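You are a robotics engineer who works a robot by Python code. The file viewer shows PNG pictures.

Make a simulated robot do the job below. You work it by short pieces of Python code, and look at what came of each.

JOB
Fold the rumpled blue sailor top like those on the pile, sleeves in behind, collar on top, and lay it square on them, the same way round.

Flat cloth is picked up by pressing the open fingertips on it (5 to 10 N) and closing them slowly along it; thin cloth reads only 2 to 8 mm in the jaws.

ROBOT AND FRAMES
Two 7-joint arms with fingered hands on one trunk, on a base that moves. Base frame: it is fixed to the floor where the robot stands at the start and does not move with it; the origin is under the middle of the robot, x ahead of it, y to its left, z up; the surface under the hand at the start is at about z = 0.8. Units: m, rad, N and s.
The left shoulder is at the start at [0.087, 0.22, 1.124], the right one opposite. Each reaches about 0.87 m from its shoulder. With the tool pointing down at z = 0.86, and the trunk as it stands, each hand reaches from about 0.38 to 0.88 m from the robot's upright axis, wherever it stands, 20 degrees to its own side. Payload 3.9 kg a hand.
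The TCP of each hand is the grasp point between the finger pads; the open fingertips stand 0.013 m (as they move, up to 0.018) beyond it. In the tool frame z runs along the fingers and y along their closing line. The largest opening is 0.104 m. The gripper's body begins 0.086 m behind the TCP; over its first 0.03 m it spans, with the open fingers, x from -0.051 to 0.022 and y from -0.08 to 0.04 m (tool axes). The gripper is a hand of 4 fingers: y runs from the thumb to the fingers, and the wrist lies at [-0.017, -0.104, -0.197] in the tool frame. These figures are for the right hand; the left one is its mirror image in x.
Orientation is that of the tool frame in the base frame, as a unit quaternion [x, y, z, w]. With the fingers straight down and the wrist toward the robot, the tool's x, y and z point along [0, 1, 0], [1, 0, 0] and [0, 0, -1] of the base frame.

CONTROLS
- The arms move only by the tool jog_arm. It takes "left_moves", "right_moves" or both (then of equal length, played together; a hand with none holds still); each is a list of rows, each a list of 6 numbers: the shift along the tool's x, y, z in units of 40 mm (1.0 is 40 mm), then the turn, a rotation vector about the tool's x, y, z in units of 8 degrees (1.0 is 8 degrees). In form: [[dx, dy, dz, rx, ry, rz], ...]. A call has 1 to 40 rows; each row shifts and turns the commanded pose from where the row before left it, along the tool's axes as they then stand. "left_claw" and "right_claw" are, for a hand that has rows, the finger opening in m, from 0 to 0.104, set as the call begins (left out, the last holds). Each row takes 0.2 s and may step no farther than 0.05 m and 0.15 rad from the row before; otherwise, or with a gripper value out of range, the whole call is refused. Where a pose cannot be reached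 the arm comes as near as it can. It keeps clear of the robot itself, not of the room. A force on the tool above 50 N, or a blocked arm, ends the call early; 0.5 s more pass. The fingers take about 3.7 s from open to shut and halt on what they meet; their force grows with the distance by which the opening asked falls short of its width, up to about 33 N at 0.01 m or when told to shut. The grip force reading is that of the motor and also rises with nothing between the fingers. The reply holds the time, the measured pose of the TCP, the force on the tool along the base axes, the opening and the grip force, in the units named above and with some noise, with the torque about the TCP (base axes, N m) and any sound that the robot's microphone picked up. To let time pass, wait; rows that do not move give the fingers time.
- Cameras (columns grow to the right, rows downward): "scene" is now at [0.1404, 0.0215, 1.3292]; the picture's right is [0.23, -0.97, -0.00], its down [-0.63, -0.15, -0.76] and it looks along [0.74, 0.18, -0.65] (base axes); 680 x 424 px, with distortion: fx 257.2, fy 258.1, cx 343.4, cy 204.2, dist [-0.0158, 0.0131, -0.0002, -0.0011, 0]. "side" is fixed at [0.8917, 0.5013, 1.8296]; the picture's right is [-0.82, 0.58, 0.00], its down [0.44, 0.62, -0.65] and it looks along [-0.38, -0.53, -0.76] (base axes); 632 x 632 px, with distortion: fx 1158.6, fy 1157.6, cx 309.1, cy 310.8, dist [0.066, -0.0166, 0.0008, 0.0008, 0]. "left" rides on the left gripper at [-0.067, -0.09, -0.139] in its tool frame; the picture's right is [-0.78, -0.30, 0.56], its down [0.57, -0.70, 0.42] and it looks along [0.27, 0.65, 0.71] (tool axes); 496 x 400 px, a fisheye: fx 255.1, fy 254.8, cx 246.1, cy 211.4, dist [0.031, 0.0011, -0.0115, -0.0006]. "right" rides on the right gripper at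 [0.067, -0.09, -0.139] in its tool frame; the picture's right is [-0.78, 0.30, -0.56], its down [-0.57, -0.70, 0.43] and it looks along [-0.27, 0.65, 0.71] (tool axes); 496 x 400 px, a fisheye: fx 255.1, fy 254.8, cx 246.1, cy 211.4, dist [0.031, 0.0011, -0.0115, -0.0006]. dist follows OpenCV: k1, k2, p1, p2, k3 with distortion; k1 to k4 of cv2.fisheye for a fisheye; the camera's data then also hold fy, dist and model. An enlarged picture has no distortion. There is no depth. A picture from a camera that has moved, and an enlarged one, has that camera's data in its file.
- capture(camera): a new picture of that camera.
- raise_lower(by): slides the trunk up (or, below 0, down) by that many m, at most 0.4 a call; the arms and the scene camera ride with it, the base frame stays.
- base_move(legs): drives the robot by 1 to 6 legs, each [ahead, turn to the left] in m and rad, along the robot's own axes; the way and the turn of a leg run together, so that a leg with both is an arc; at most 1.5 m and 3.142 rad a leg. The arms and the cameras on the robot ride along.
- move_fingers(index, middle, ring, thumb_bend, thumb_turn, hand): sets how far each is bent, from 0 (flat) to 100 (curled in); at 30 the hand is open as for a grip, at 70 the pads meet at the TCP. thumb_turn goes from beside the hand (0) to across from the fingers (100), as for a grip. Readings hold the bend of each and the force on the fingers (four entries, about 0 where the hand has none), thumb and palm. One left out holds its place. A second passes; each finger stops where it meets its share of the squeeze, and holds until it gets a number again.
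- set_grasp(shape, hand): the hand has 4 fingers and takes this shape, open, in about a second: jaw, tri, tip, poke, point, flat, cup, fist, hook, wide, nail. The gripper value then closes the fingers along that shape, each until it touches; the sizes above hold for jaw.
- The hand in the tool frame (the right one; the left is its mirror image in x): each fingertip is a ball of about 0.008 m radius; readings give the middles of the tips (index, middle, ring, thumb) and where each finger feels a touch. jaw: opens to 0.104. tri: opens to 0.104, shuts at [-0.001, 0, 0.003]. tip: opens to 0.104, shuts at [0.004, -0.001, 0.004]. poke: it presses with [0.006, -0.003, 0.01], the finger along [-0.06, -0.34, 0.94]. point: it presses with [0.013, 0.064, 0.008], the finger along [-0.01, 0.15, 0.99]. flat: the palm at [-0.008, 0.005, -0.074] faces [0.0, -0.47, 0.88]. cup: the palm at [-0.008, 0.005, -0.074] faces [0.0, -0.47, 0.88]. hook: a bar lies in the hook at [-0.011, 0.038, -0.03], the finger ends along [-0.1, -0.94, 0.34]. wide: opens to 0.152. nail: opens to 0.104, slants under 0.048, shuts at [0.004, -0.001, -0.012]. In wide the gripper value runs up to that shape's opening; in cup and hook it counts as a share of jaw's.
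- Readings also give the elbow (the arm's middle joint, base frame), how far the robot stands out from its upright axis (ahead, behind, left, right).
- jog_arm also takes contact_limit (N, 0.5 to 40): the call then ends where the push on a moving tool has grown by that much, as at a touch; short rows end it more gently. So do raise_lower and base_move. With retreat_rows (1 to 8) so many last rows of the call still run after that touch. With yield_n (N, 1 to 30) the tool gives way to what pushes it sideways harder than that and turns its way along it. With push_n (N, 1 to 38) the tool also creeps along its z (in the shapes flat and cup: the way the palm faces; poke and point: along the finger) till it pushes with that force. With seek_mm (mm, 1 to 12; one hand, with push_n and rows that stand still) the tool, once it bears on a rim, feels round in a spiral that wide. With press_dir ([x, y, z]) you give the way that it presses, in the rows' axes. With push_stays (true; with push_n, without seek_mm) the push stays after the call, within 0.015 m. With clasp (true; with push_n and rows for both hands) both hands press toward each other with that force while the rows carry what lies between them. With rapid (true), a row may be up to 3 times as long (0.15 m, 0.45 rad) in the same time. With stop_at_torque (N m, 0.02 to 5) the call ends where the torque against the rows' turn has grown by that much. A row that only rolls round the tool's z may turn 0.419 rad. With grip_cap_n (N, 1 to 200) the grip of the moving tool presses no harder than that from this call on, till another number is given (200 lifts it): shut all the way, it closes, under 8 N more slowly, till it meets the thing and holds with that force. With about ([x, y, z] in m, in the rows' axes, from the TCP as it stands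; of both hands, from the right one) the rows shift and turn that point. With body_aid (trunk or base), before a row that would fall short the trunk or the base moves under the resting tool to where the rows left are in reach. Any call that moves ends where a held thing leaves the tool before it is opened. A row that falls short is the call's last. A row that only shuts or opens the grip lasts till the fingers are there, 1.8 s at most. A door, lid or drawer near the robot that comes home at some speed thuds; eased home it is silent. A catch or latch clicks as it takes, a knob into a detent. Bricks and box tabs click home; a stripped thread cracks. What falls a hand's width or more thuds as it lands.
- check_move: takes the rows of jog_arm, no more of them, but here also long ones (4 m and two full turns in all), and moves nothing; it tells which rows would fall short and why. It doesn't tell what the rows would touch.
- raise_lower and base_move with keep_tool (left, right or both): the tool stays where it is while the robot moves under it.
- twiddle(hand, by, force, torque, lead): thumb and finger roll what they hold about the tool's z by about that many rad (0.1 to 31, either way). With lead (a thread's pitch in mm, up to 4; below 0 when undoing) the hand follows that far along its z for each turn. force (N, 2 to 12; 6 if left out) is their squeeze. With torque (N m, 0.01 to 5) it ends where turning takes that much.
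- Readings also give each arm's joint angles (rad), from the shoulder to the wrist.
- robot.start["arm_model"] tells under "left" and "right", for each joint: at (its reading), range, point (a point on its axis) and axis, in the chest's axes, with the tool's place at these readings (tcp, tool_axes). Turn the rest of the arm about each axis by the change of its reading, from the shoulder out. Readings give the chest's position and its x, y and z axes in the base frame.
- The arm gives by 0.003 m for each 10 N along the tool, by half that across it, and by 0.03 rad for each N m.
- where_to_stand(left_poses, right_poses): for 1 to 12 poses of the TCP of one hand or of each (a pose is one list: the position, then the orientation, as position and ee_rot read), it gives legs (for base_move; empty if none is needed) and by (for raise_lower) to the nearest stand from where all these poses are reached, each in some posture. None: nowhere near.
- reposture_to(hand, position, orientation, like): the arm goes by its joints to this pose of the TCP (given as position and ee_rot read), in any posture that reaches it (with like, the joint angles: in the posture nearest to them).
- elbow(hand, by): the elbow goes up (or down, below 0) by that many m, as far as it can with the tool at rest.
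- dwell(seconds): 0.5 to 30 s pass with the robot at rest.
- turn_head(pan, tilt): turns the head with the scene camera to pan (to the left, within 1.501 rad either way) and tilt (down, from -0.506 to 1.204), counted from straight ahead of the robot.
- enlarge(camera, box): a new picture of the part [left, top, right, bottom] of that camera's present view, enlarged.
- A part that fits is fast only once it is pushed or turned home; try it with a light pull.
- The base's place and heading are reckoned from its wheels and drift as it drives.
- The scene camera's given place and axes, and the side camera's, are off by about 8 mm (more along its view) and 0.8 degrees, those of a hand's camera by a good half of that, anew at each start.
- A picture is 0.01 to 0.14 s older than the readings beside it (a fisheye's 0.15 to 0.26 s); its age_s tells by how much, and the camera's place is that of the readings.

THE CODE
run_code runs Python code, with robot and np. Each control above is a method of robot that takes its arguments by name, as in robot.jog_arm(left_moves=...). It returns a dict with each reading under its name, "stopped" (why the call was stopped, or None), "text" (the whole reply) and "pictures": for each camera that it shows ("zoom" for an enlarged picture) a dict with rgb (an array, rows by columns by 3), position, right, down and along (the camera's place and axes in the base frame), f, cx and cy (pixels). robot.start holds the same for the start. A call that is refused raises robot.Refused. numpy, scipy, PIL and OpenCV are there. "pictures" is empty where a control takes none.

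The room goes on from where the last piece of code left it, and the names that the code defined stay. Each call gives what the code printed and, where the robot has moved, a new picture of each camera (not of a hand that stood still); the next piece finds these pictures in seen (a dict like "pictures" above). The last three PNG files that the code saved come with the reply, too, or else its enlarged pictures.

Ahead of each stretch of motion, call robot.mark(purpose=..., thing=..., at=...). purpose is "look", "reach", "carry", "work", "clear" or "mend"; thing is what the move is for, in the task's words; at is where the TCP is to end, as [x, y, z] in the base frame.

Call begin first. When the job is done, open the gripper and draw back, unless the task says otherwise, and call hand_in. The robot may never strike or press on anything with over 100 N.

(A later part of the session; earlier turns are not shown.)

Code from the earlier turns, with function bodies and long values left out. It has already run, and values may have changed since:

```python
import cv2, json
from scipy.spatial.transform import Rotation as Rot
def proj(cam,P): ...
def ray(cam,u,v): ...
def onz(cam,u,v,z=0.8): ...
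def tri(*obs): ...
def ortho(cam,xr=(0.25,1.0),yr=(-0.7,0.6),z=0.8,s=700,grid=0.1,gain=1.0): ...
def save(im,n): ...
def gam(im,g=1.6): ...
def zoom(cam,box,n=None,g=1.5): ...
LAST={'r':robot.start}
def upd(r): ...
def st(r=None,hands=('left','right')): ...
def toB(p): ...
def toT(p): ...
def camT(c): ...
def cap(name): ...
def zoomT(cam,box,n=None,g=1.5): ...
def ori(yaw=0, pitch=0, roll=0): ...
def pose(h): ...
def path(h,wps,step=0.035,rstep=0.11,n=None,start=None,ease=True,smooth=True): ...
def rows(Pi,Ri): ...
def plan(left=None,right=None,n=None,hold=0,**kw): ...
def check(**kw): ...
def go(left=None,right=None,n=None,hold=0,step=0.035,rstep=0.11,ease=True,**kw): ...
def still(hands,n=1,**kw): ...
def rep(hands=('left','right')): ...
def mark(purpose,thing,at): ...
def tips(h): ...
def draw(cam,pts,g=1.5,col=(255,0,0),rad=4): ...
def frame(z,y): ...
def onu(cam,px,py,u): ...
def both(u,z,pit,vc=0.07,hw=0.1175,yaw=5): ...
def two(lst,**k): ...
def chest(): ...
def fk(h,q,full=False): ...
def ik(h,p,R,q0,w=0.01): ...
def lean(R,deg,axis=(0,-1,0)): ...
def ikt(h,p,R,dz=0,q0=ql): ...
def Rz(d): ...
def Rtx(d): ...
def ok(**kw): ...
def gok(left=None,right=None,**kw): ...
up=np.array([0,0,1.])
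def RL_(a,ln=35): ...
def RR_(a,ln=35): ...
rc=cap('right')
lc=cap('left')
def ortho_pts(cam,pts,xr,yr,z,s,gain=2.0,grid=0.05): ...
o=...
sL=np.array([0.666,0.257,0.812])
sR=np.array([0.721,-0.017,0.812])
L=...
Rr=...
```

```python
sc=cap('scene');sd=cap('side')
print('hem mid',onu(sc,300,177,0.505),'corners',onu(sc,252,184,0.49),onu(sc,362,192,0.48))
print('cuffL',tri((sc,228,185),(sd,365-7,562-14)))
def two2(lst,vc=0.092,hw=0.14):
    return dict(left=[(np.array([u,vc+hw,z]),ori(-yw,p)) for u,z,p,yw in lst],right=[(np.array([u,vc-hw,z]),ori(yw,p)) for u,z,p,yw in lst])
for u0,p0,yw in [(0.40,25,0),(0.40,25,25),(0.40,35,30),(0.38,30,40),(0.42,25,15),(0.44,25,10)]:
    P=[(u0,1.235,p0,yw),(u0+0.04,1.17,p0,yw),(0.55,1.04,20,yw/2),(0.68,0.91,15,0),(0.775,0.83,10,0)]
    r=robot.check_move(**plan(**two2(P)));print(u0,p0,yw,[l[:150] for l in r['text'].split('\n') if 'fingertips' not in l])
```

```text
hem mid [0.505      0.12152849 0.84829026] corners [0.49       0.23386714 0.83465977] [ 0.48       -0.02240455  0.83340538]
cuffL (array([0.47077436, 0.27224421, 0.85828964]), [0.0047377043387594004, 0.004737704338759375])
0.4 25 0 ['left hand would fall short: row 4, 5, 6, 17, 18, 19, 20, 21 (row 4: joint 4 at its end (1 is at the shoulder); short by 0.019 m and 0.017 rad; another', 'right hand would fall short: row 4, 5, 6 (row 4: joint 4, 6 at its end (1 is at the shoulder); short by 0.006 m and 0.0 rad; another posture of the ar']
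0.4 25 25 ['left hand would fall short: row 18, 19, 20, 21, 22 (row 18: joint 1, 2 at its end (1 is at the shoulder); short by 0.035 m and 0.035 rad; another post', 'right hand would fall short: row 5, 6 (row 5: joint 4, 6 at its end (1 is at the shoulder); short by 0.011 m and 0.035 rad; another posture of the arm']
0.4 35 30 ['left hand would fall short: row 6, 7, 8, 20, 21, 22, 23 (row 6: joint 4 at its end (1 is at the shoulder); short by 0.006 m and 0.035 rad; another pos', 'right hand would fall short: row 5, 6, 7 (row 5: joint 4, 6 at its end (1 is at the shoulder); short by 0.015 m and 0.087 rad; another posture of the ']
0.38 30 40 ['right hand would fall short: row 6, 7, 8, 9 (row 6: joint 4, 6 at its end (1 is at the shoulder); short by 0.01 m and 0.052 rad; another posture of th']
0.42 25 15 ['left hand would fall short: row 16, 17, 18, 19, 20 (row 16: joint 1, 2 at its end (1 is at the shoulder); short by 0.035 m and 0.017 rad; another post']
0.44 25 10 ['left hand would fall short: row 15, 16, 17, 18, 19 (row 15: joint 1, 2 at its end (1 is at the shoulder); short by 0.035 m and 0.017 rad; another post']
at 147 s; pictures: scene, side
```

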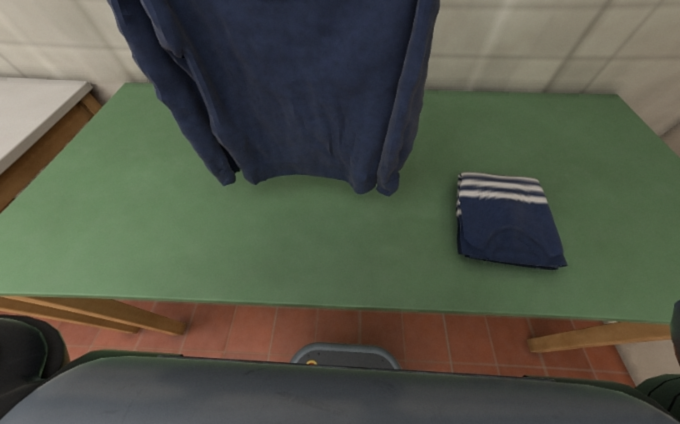

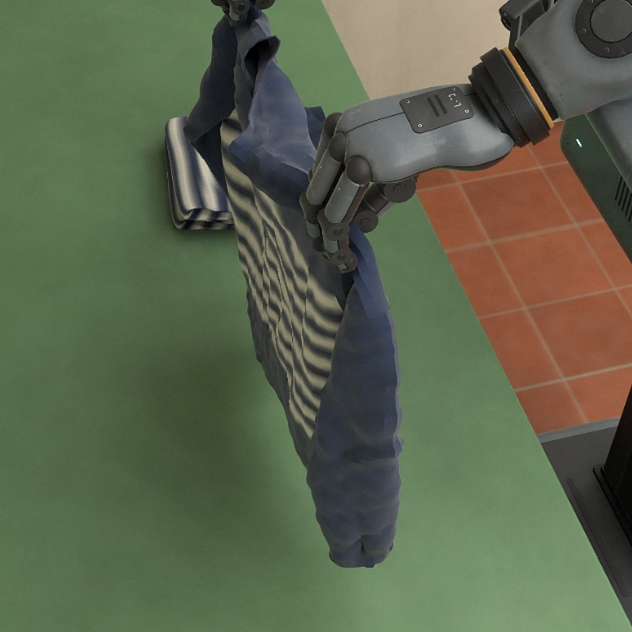

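```python
for u0,p0,yw in [(0.45,20,0),(0.45,20,20),(0.45,15,30),(0.47,20,15),(0.49,20,10),(0.5,22,0)]:
    P=[(u0,1.24,p0,yw),(u0+0.03,1.18,p0,yw),(u0+0.15,1.04,22,yw/2),(u0+0.28,0.92,28,0),(0.86,0.835,35,0)]
    r=robot.check_move(**plan(**two2(P,vc=0.075)));print(u0,p0,yw,[l[:170] for l in r['text'].split('\n') if 'fingertips' not in l])
```

```text
0.45 20 0 ['every row is in reach']
0.45 20 20 ['every row is in reach']
0.45 15 30 ['every row is in reach']
0.47 20 15 ['every row is in reach']
0.49 20 10 ['every row is in reach']
0.5 22 0 ['every row is in reach']
at 147 s; pictures: scene, side
```

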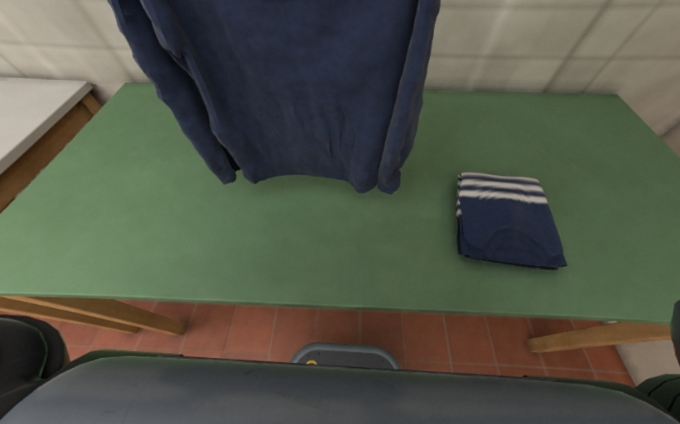

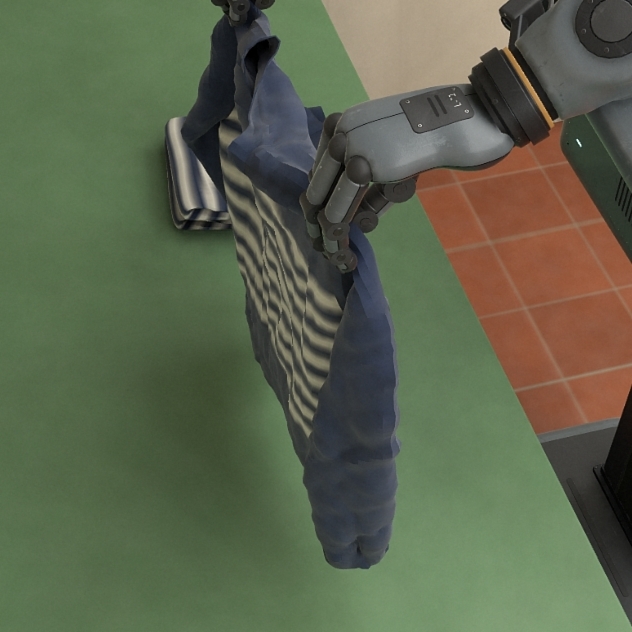

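```python
mark('work','lay the top flat on its face',[0.74,0.215,0.84])
r=upd(robot.base_move(legs=[[-0.12,0]]));print(r['robot x, y, heading'],r['stopped']);rep()
b0=toT(r['chest position']);print(b0)
du=b0[0]
P=[(0.45+du,1.25,20,0),(0.47+du,1.20,20,0),(0.595+du,1.055,22,0),(0.73+du,0.93,28,0),(0.855+du,0.84,34,0)]
gok(**two2(P,vc=0.075),step=0.025)
sc=cap('scene');save(ortho(sc,xr=(0.22,0.9),yr=(-0.35,0.45),z=0.81,s=1000,gain=2.0,grid=0.05),'o1.png')
```

```text
[-0.1159, 0.0443, -0.37] None
t 149.1 stopped None
  left [0.376  0.2334 1.2674] z [ 0.37 -0.   -0.93] y [0.93 0.   0.37] F [-0.1 -0.5 -0.4] w 0.0 gf 33.0 ff [0.0, 0.0, 0.0, 0.1, 0.0, 0.1] j [ 1.08  1.5  -0.16  2.27  1.32 -1.62  0.98] elb [0.08 0.48 1.18]
  right [ 0.3777 -0.0468  1.2675] z [ 0.37 -0.01 -0.93] y [ 0.93 -0.    0.37] F [-0.3  1.  -0.7] w 0.0 gf 32.7 ff [0.0, 0.0, 0.0, 0.0, 0.1, 0.1] j [ 1.63  0.94 -0.7   2.16  1.05 -1.92  1.32] elb [ 0.21 -0.36  1.22]
[-1.23690405e-01  2.09178649e-04  1.11390000e+00]
t 155.3 stopped None
  left [0.7322 0.2149 0.8391] z [ 0.56  0.   -0.83] y [0.83 0.   0.56] F [-0.6 -0.4  0. ] w 0.0 gf 33.2 ff [0.1, 0.0, 0.1, 0.1, 0.0, 0.0] j [ 0.88  0.51 -0.8   0.85 -0.16 -0.38  1.24] elb [0.2  0.31 0.97]
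  right [ 0.7331 -0.0649  0.839 ] z [ 0.56 -0.   -0.83] y [ 0.83 -0.    0.56] F [-0.7  0.6 -0.4] w 0.0 gf 33.1 ff [0.1, 0.0, 0.0, 0.0, 0.0, 0.0] j [ 1.18  0.34 -1.4   0.68 -0.1  -0.53  1.76] elb [ 0.24 -0.24  1.02]
at 155 s; pictures: scene, right, left, side, o1.png
```

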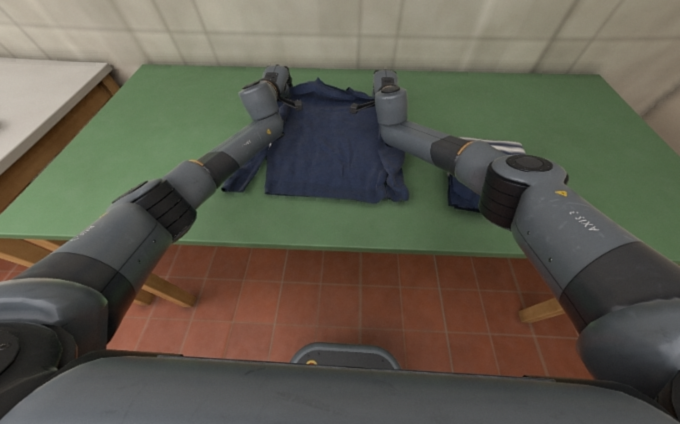

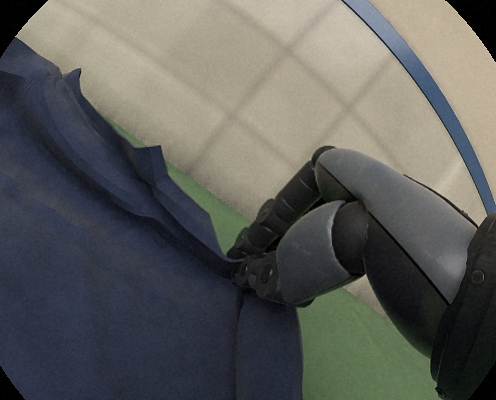

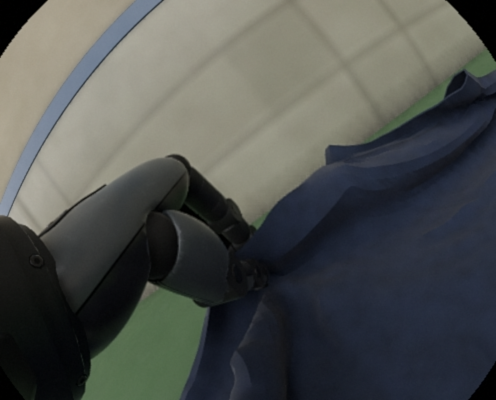

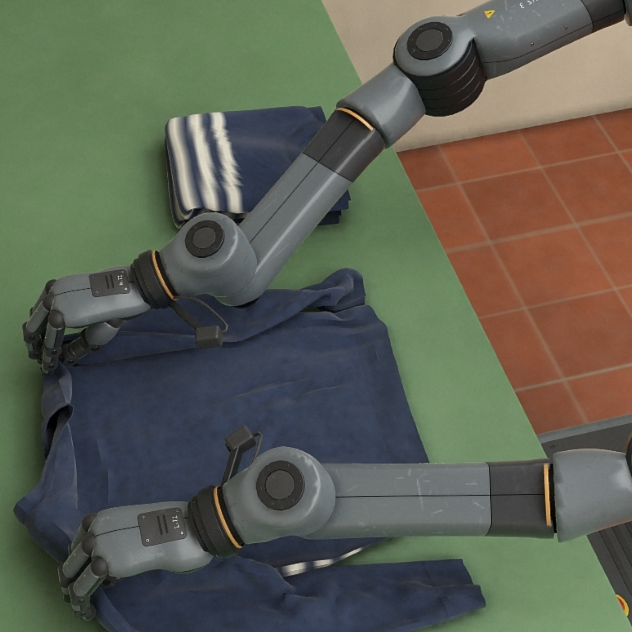

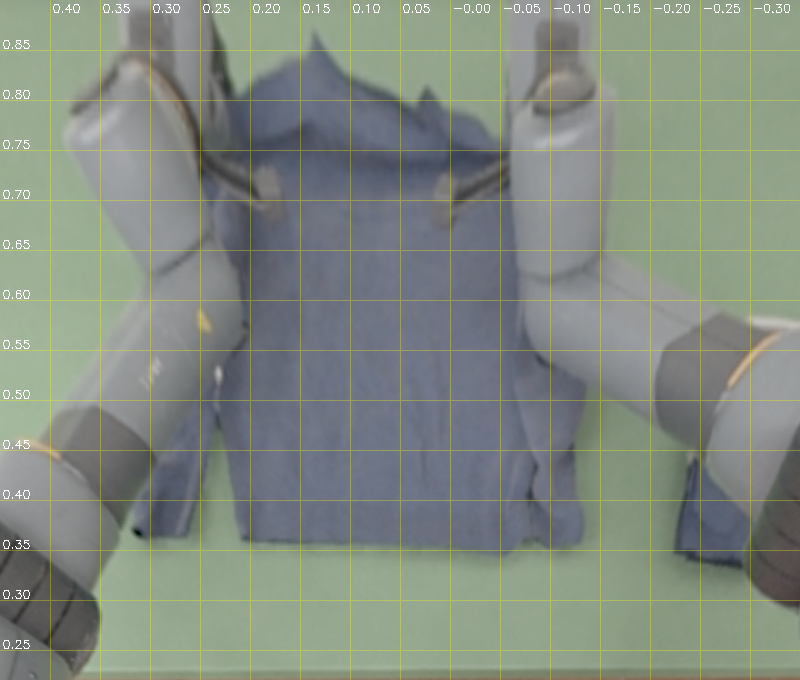

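```python
mark('work','set the shoulders down flat',[0.74,0.215,0.822])
r=upd(robot.base_move(legs=[[0.10,0]],keep_tool='both'));print(r['robot x, y, heading'],r['stopped']);rep()
print(toT(r['chest position']))
gok(left=[(np.array([0.742,0.217,0.820]),ori(3,0))],right=[(np.array([0.742,-0.067,0.825]),ori(-3,0))],step=0.025,rstep=0.1)
```

```text
[-0.0212, 0.0081, -0.365] None
t 158.2 stopped None
  left [0.7338 0.2149 0.8393] z [ 0.56  0.   -0.83] y [0.83 0.   0.56] F [-0.4 -0.3  0. ] w 0.0 gf 33.2 ff [0.0, 0.1, 0.0, 0.0, 0.0, 0.0] j [ 0.57  0.74 -0.75  1.46 -0.22 -0.62  1.28] elb [0.23 0.39 0.94]
  right [ 0.7347 -0.065   0.8393] z [ 0.56 -0.   -0.83] y [ 0.83 -0.01  0.56] F [-0.3  0.6 -0.2] w 0.0 gf 32.9 ff [0.0, 0.0, 0.0, 0.0, 0.0, 0.1] j [ 1.02  0.65 -1.36  1.37 -0.17 -0.89  1.75] elb [ 0.31 -0.33  1.01]
[-2.07052647e-02  1.78923331e-04  1.11400000e+00]
t 160.4 stopped None
  left [0.7421 0.2174 0.8202] z [ 0.  0. -1.] y [1.   0.05 0.  ] F [-0.1 -0.5  0. ] w 0.0 gf 32.5 ff [0.0, 0.1, 0.0, 0.0, 0.0, 0.0] j [ 0.97  0.7  -0.9   1.2   0.74 -1.03  0.76] elb [0.31 0.35 1.01]
  right [ 0.7424 -0.0663  0.8257] z [ 0.  0. -1.] y [ 1.   -0.05  0.  ] F [-0.1  0.5  0.3] w 0.0 gf 32.8 ff [0.0, 0.0, 0.0, 0.0, 0.0, 0.1] j [ 1.27  0.5  -1.32  1.09  0.85 -1.    1.1 ] elb [ 0.35 -0.27  1.06]
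at 160 s; pictures: scene, right, left, side
```

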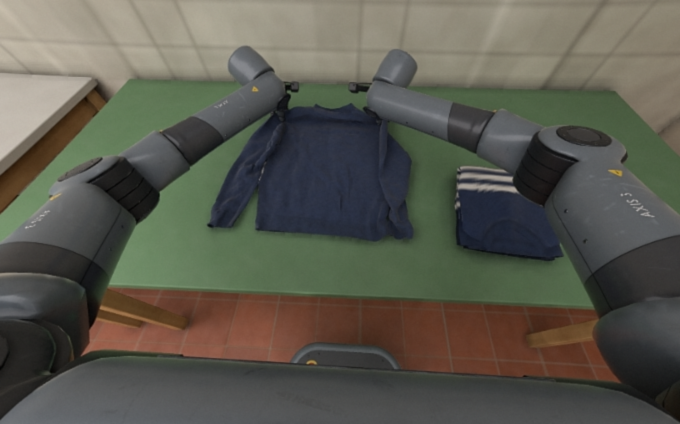

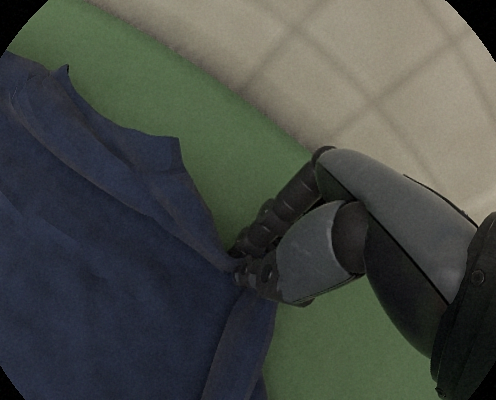

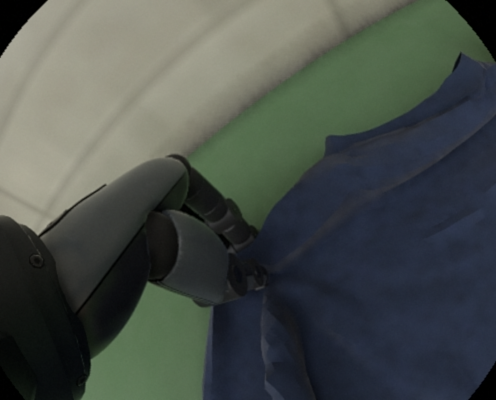

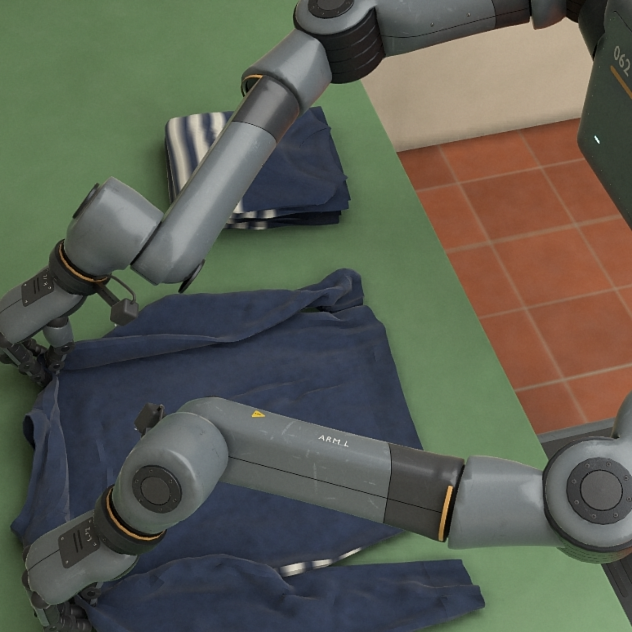

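```python
a=zoomT('scene',[195,85,425,250],'z1.png',g=2.0)
save(ortho(a,xr=(0.3,0.85),yr=(-0.22,0.38),z=0.808,s=1400,gain=2.0,grid=0.05),'o1.png')
b=zoomT('side',[0,232,400,632],'z2.png',g=2.0)
```

```text
at 161 s; pictures: z1.png, o1.png, z2.png
```

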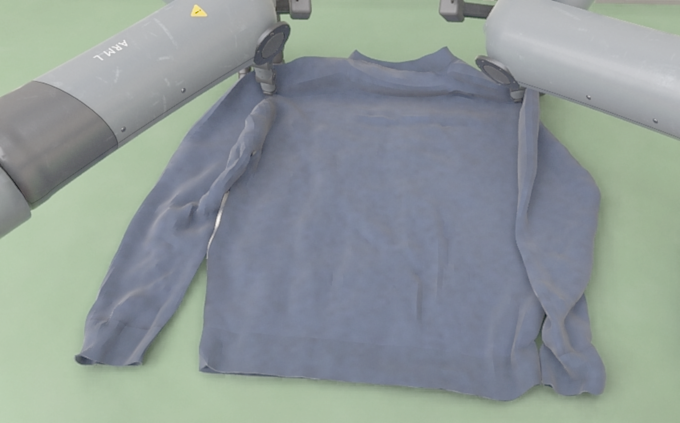

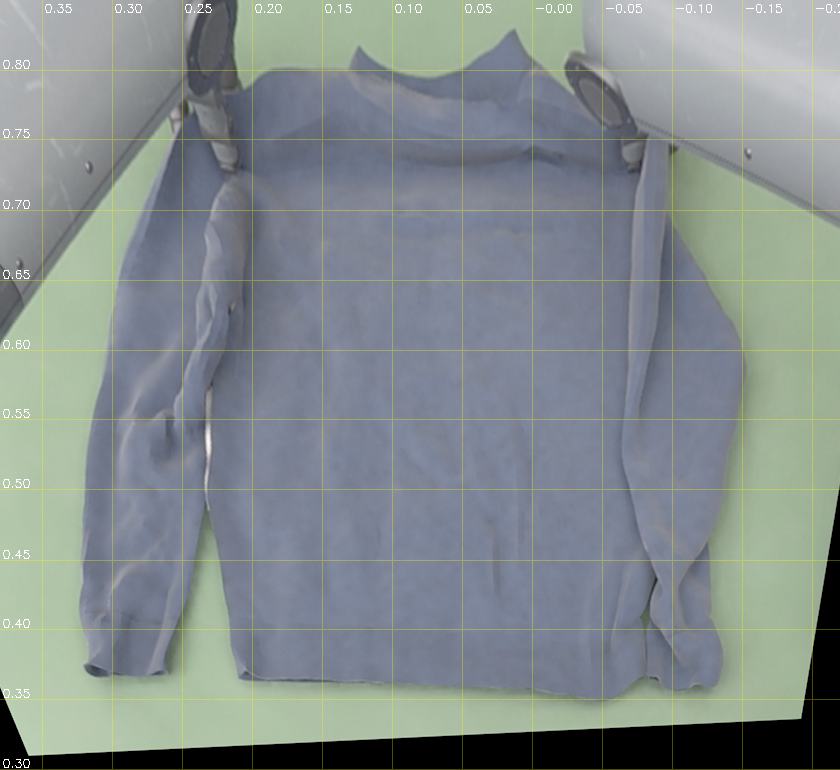

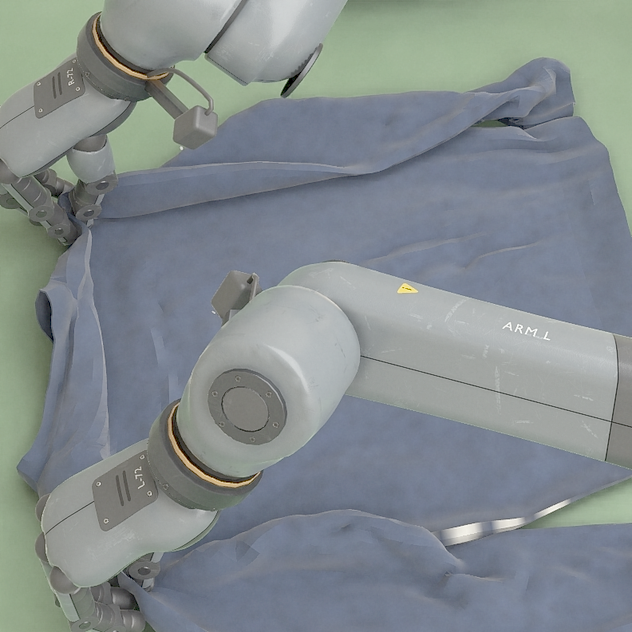

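```python
mark('clear','let go of the right shoulder',[0.735,-0.066,0.88])
still(['right'],4,right_claw=0.042)
hL=np.array([0.386,0.200,0.815])
mark('reach','left hem corner of the top',hL)
gok(right=[np.array([0.738,-0.066,0.875]),(np.array([0.58,0.02,0.93]),ori(45)),(np.array([0.42,0.17,0.90]),ori(85)),(hL+0.05*up,ori(90))],step=0.04,rstep=0.13)
rc=cap('right');save(ortho_pts(rc,[hL],(0.3,0.55),(0.08,0.36),0.806,2000),'o1.png')
a=zoomT('scene',[195,85,425,250]);save(ortho(a,xr=(0.3,0.85),yr=(-0.22,0.38),z=0.808,s=1400,gain=2.0,grid=0.05),'o2.png')
```

```text
t 162.5 stopped None
  right [ 0.7425 -0.0667  0.8252] z [ 0.  0. -1.] y [ 1.   -0.05  0.  ] F [-0.2  0.2  0.3] w 0.0419 gf 0.1 ff [0.1, 0.1, 0.0, 0.1, 0.1, 0.1] j [ 1.27  0.5  -1.32  1.09  0.85 -1.    1.1 ] elb [ 0.35 -0.27  1.06]
t 166.4 stopped None
  right [0.3865 0.1998 0.8635] z [ 0.   -0.01 -1.  ] y [-0.    1.   -0.01] F [ 0.  -0.1  0. ] w 0.0419 gf 0.0 ff [0.0, 0.1, 0.0, 0.0, 0.0, 0.0] j [ 1.32  0.44 -1.32  1.89  1.27 -0.92  0.14] elb [ 0.35 -0.25  1.07]
at 166 s; pictures: scene, right, side, o1.png, o2.png
```

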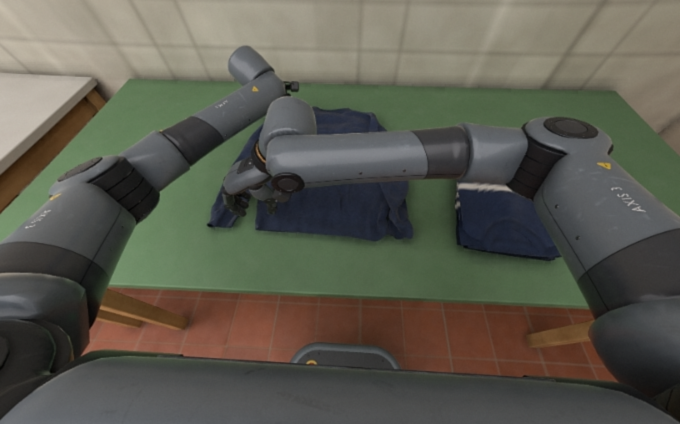

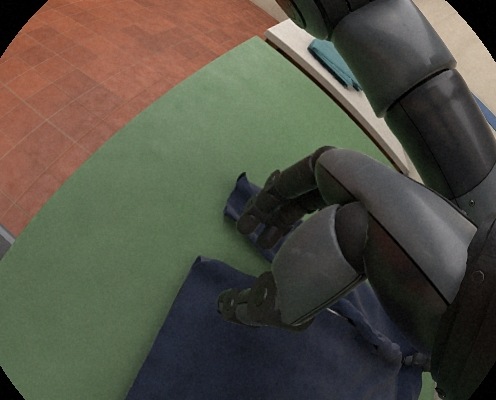

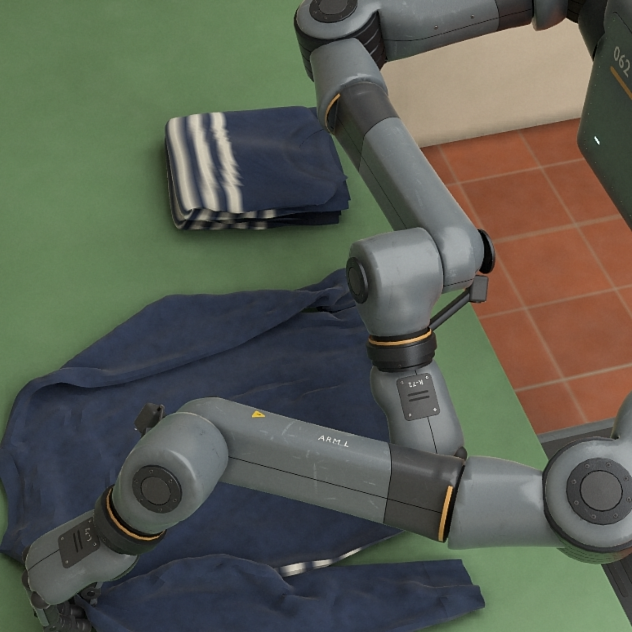

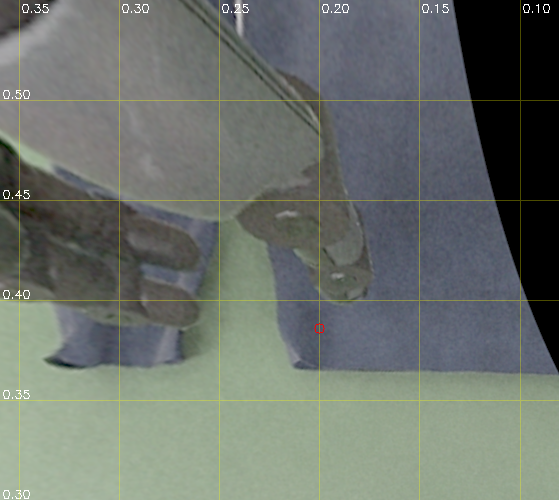

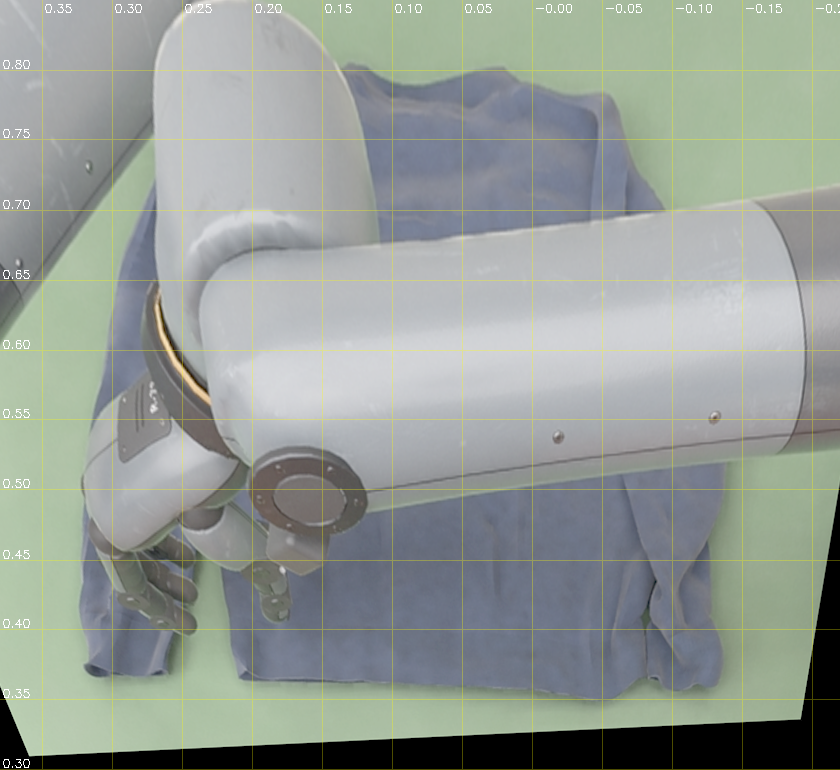

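```python
hL=np.array([0.386,0.207,0.821])
mark('reach','left hem corner of the top',hL)
gok(right=[(hL,ori(90))],step=0.02,right_claw=0.034)
still(['right'],5,push_n=5)
still(['right'],12,push_n=5,right_claw=0.0)
c=zoomT('right',[130,170,330,370],'z1.png',g=2.0)
```

```text
t 167.7 stopped None
  right [0.3861 0.2074 0.8218] z [ 0.  0. -1.] y [-0.  1.  0.] F [-0.2  0.2  0. ] w 0.0307 gf 0.0 ff [0.1, 0.0, 0.0, 0.0, 0.0, 0.0] j [ 1.26  0.4  -1.38  1.83  1.19 -0.86  0.13] elb [ 0.35 -0.24  1.05]
t 168.8 stopped None
  right [0.3853 0.2079 0.8165] z [ 0.  0. -1.] y [-0.  1.  0.] F [-0.3 -0.4  5.4] w 0.0312 gf 0.1 ff [0.0, 0.0, 0.0, 0.0, 0.0, 0.0] j [ 1.25  0.39 -1.39  1.82  1.18 -0.85  0.13] elb [ 0.35 -0.24  1.04]
t 172.8 stopped None
  right [0.3851 0.2078 0.8162] z [ 0.  0. -1.] y [-0.  1.  0.] F [ 0.2 -0.9  4.3] w 0.0 gf 33.2 ff [0.0, 0.1, 0.0, 0.0, 0.0, 0.0] j [ 1.25  0.39 -1.39  1.83  1.18 -0.85  0.13] elb [ 0.34 -0.24  1.04]
at 173 s; pictures: scene, right, side, z1.png
```

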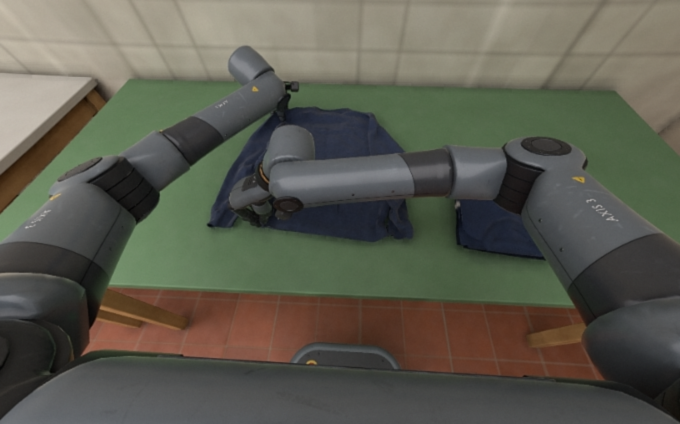

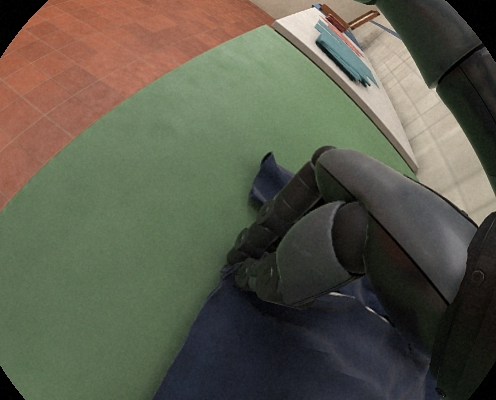

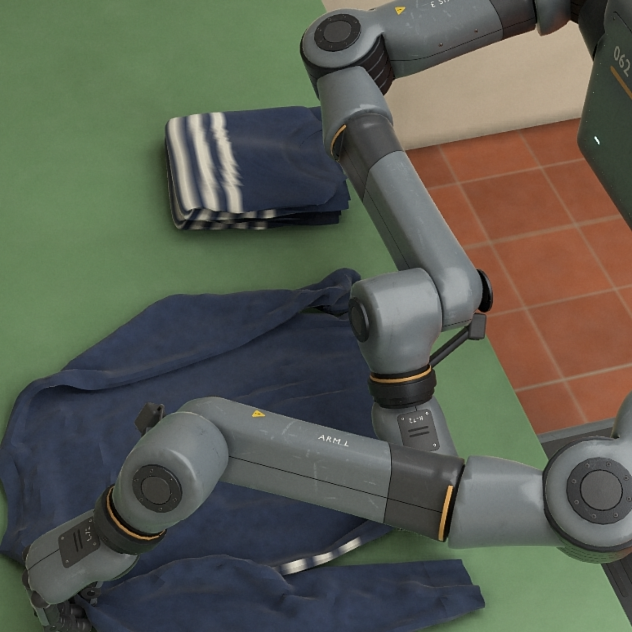

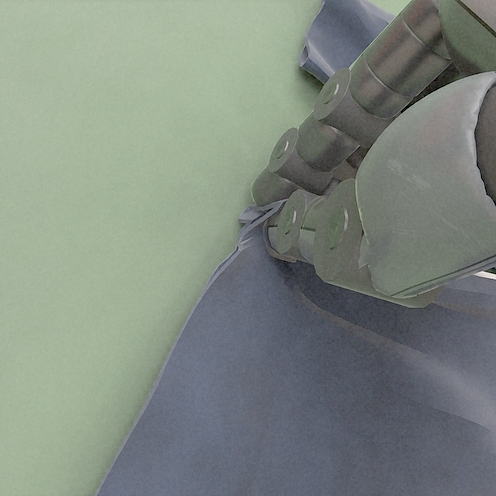

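```python
def rollu(R,deg): return Rot.from_euler('x',deg,degrees=True).as_matrix()@R
mark('work','fold the left side in onto the back',[0.742,0.12,0.838])
Rr=[(np.array([0.384,v,z]),ori(90,p)) for v,z,p in [(0.203,0.845,8),(0.172,0.868,16),(0.137,0.862,24),(0.113,0.834,30)]]
L=[(np.array([0.744,v,z]),rollu(ori(3),p)) for v,z,p in [(0.212,0.848,5),(0.182,0.873,10),(0.146,0.867,16),(0.121,0.838,20)]]
gok(left=L,right=Rr,step=0.015,rstep=0.06)
b=zoomT('side',[0,282,500,632],'z1.png',g=2.0)
```

```text
t 175.6 stopped None
  left [0.7446 0.1206 0.8382] z [-0.    0.34 -0.94] y [1.   0.05 0.02] F [-0.2  0.3  0.1] w 0.0 gf 33.4 ff [0.0, 0.0, 0.0, 0.0, 0.0, 0.0] j [ 1.19  0.41 -1.14  1.    0.52 -1.27  0.88] elb [0.34 0.25 1.03]
  right [0.3844 0.1122 0.8315] z [-0.    0.5  -0.86] y [-0.    0.86  0.5 ] F [-0.2  0.2 -0.2] w 0.0 gf 33.1 ff [0.0, 0.0, 0.1, 0.1, 0.0, 0.0] j [ 0.92  0.89 -1.28  2.16  1.52 -0.33 -0.45] elb [ 0.27 -0.4   1.02]
at 176 s; pictures: scene, right, left, side, z1.png
```

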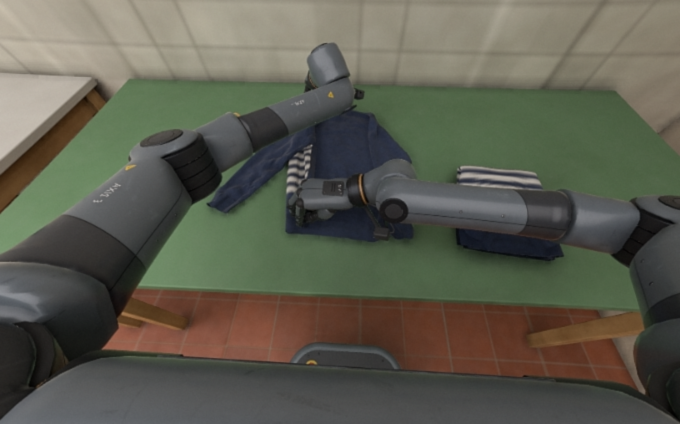

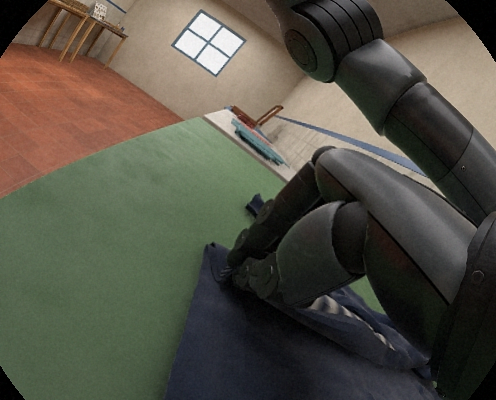

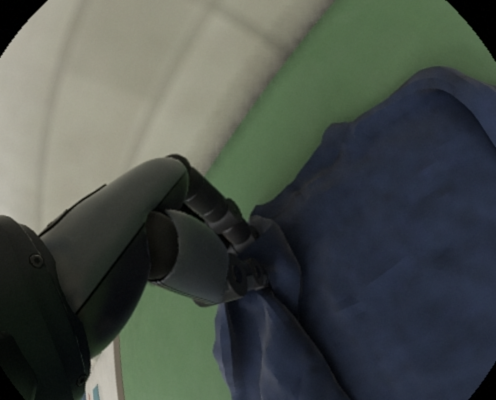

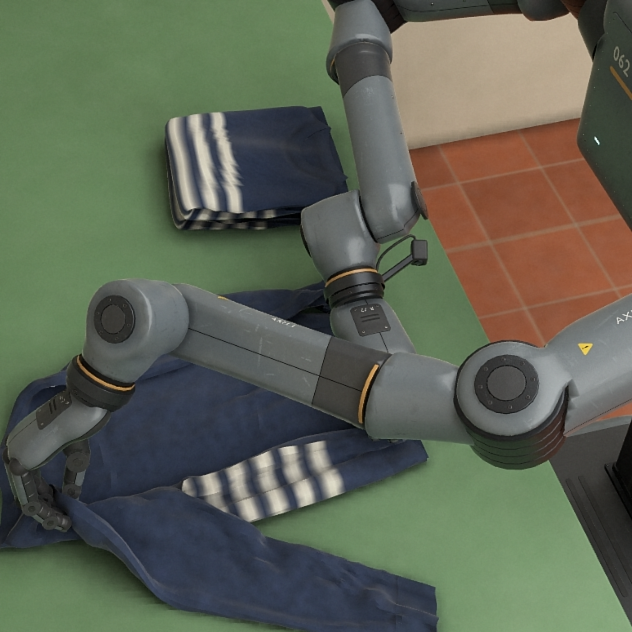

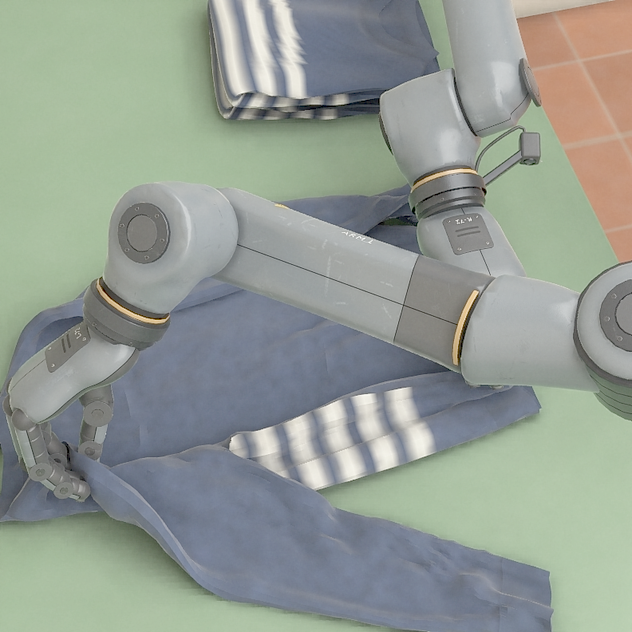

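```python
a=zoomT('scene',[195,85,425,250]);save(ortho(a,xr=(0.3,0.85),yr=(-0.22,0.38),z=0.812,s=1400,gain=2.0,grid=0.05),'o2.png')
b=zoomT('side',[0,380,460,632]);save(ortho(b,xr=(0.3,0.85),yr=(-0.22,0.38),z=0.812,s=1400,gain=2.0,grid=0.05),'o3.png')
c=zoomT('right',[170,200,430,400],'z1.png',g=2.2)
```

```text
at 176 s; pictures: o2.png, o3.png, z1.png
```

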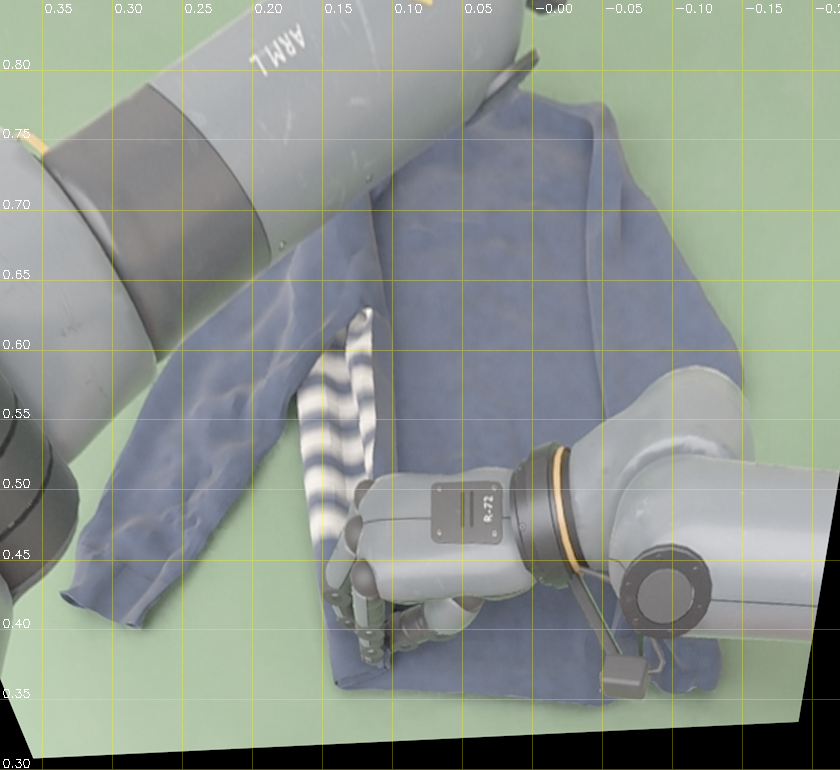

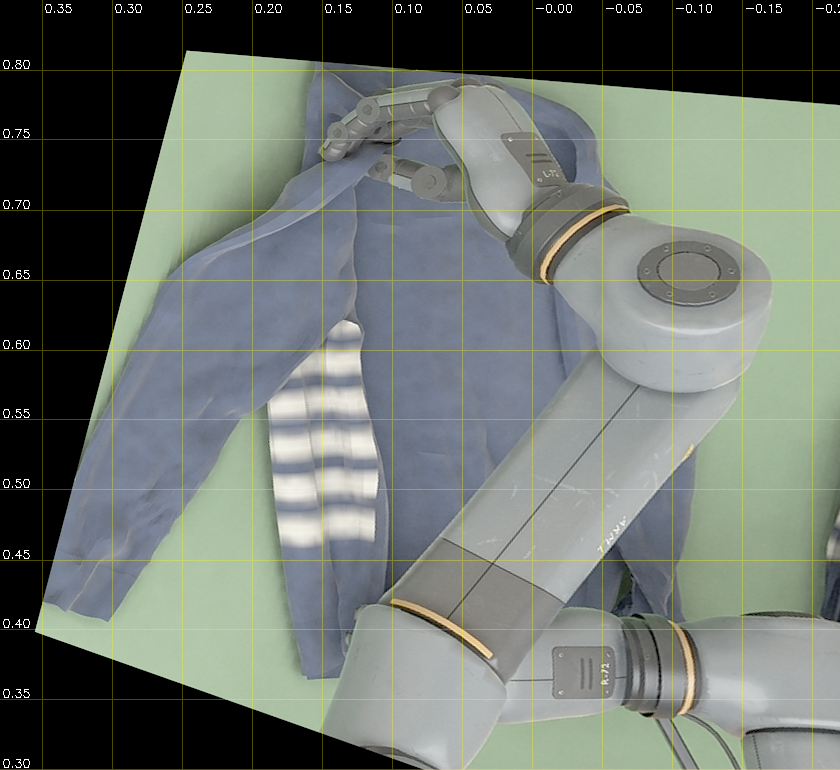

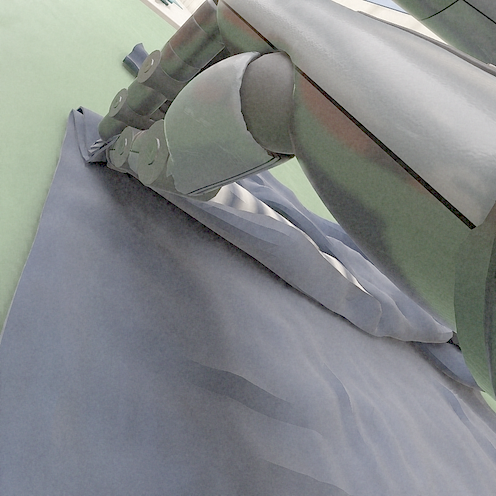

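```python
mark('work','set the folded left side down',[0.744,0.142,0.826])
gok(left=[(np.array([0.744,0.136,0.840]),rollu(ori(3),20)),(np.array([0.744,0.143,0.826]),rollu(ori(3),20))],right=[(np.array([0.384,0.126,0.836]),ori(90,32)),(np.array([0.384,0.132,0.825]),ori(90,35))],step=0.01)
a=zoomT('scene',[195,85,425,250]);save(ortho(a,xr=(0.3,0.85),yr=(-0.22,0.38),z=0.812,s=1400,gain=2.0,grid=0.05),'o2.png')
b=zoomT('side',[0,380,460,632]);save(ortho(b,xr=(0.3,0.85),yr=(-0.22,0.38),z=0.812,s=1400,gain=2.0,grid=0.05),'o3.png')
```

```text
t 176.9 stopped None
  left [0.744  0.1429 0.8262] z [-0.    0.34 -0.94] y [1.   0.05 0.02] F [-0.1 -0.   0.1] w 0.0 gf 33.3 ff [0.0, 0.0, 0.0, 0.1, 0.0, 0.0] j [ 1.15  0.45 -1.13  1.03  0.51 -1.24  0.87] elb [0.34 0.27 1.03]
  right [0.3847 0.1318 0.8254] z [ 0.01  0.57 -0.82] y [0.   0.82 0.57] F [-0.4 -0.5  1.3] w 0.0 gf 33.2 ff [0.0, 0.1, 0.1, 0.0, 0.1, 0.1] j [ 0.87  0.83 -1.26  2.1   1.59 -0.28 -0.57] elb [ 0.27 -0.39  1.  ]
at 177 s; pictures: scene, right, left, side, o2.png, o3.png
```

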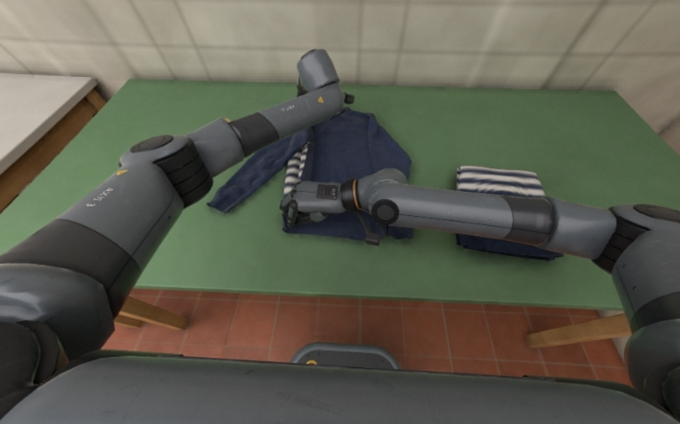

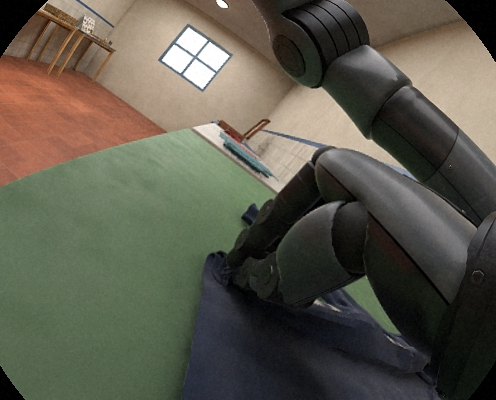

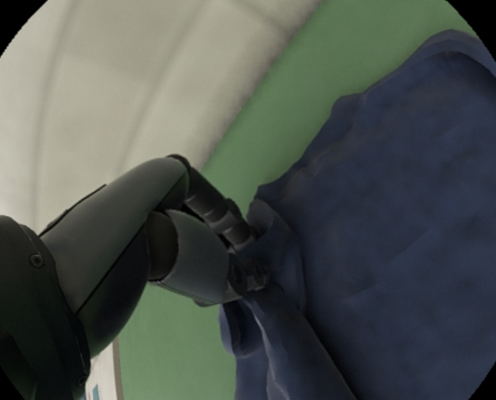

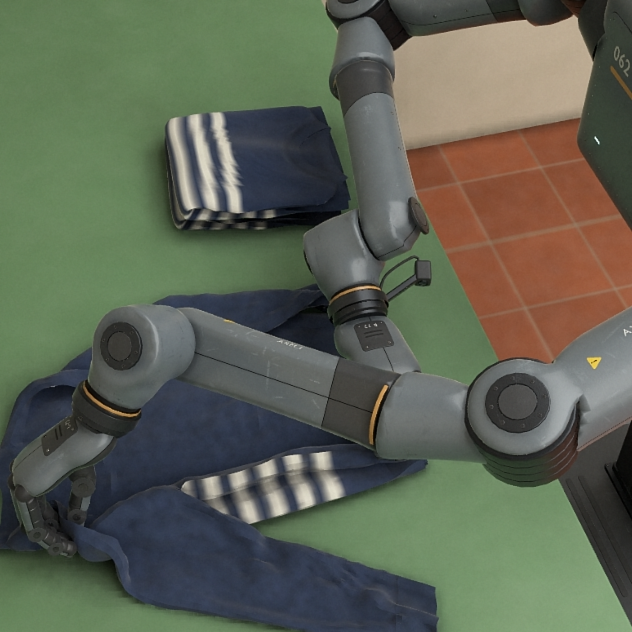

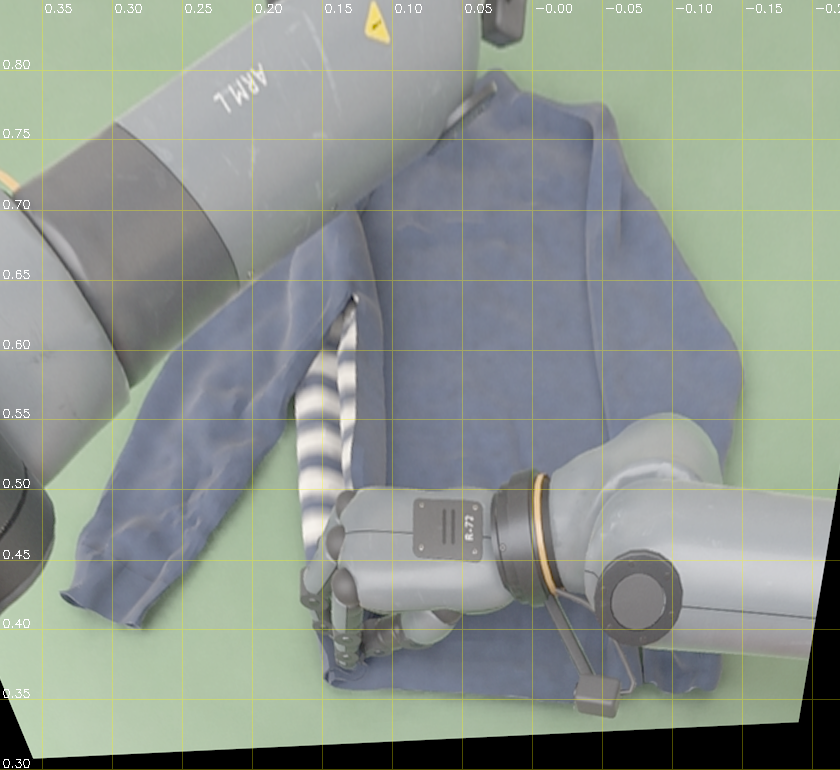

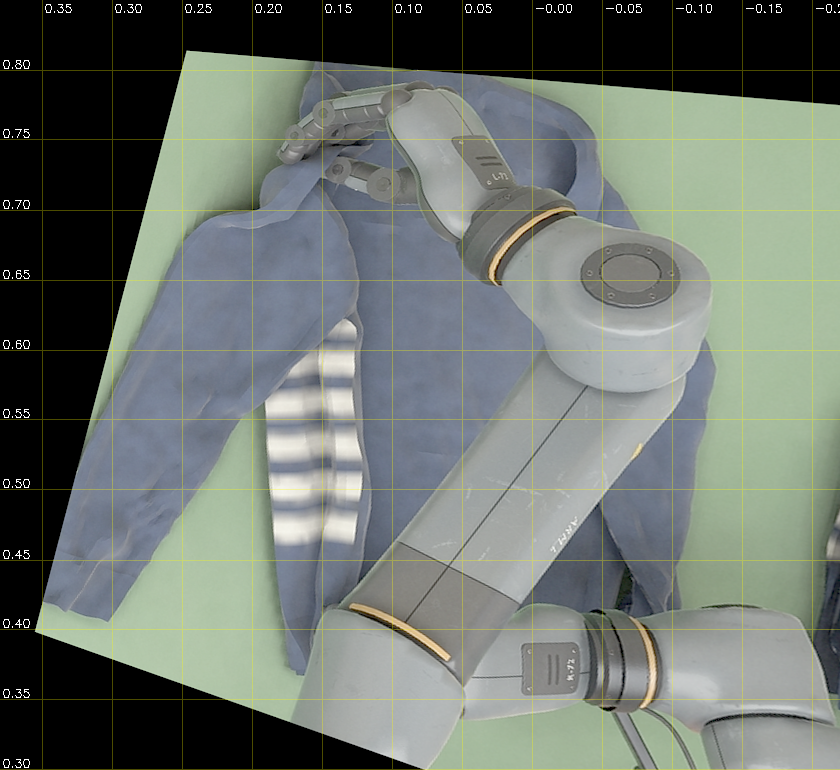

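```python
mark('clear','let go of the left shoulder',[0.74,0.14,0.88])
still(['left'],4,left_claw=0.036)
kL=np.array([0.452,0.313,0.815])
mark('reach','left cuff',kL)
gok(left=[np.array([0.742,0.135,0.88]),(np.array([0.62,0.24,0.93]),ori(-50)),(np.array([0.49,0.30,0.90]),ori(-100)),(kL+0.05*up,ori(-110))],step=0.04,rstep=0.14)
lc=cap('left');save(ortho_pts(lc,[kL],(0.33,0.62),(0.1,0.40),0.806,2000),'o1.png')
a=zoomT('scene',[195,85,425,250]);save(ortho(a,xr=(0.3,0.85),yr=(-0.22,0.38),z=0.812,s=1400,gain=2.0,grid=0.05),'o2.png')
```

```text
t 178.7 stopped None
  left [0.744  0.1429 0.8261] z [-0.    0.34 -0.94] y [1.   0.05 0.02] F [0. 0. 0.] w 0.0369 gf 0.1 ff [0.0, 0.1, 0.0, 0.1, 0.0, 0.0] j [ 1.15  0.45 -1.13  1.02  0.51 -1.24  0.87] elb [0.34 0.27 1.03]
t 182.9 stopped None
  left [0.4526 0.3148 0.864 ] z [ 0. -0. -1.] y [-0.35 -0.94  0.  ] F [0.1 0.1 0.1] w 0.0369 gf 0.1 ff [0.1, 0.0, 0.0, 0.0, 0.0, 0.0] j [ 0.51  1.34 -0.44  1.79  2.06 -1.58 -1.43] elb [0.16 0.49 1.07]
at 183 s; pictures: scene, left, side, o1.png, o2.png
```

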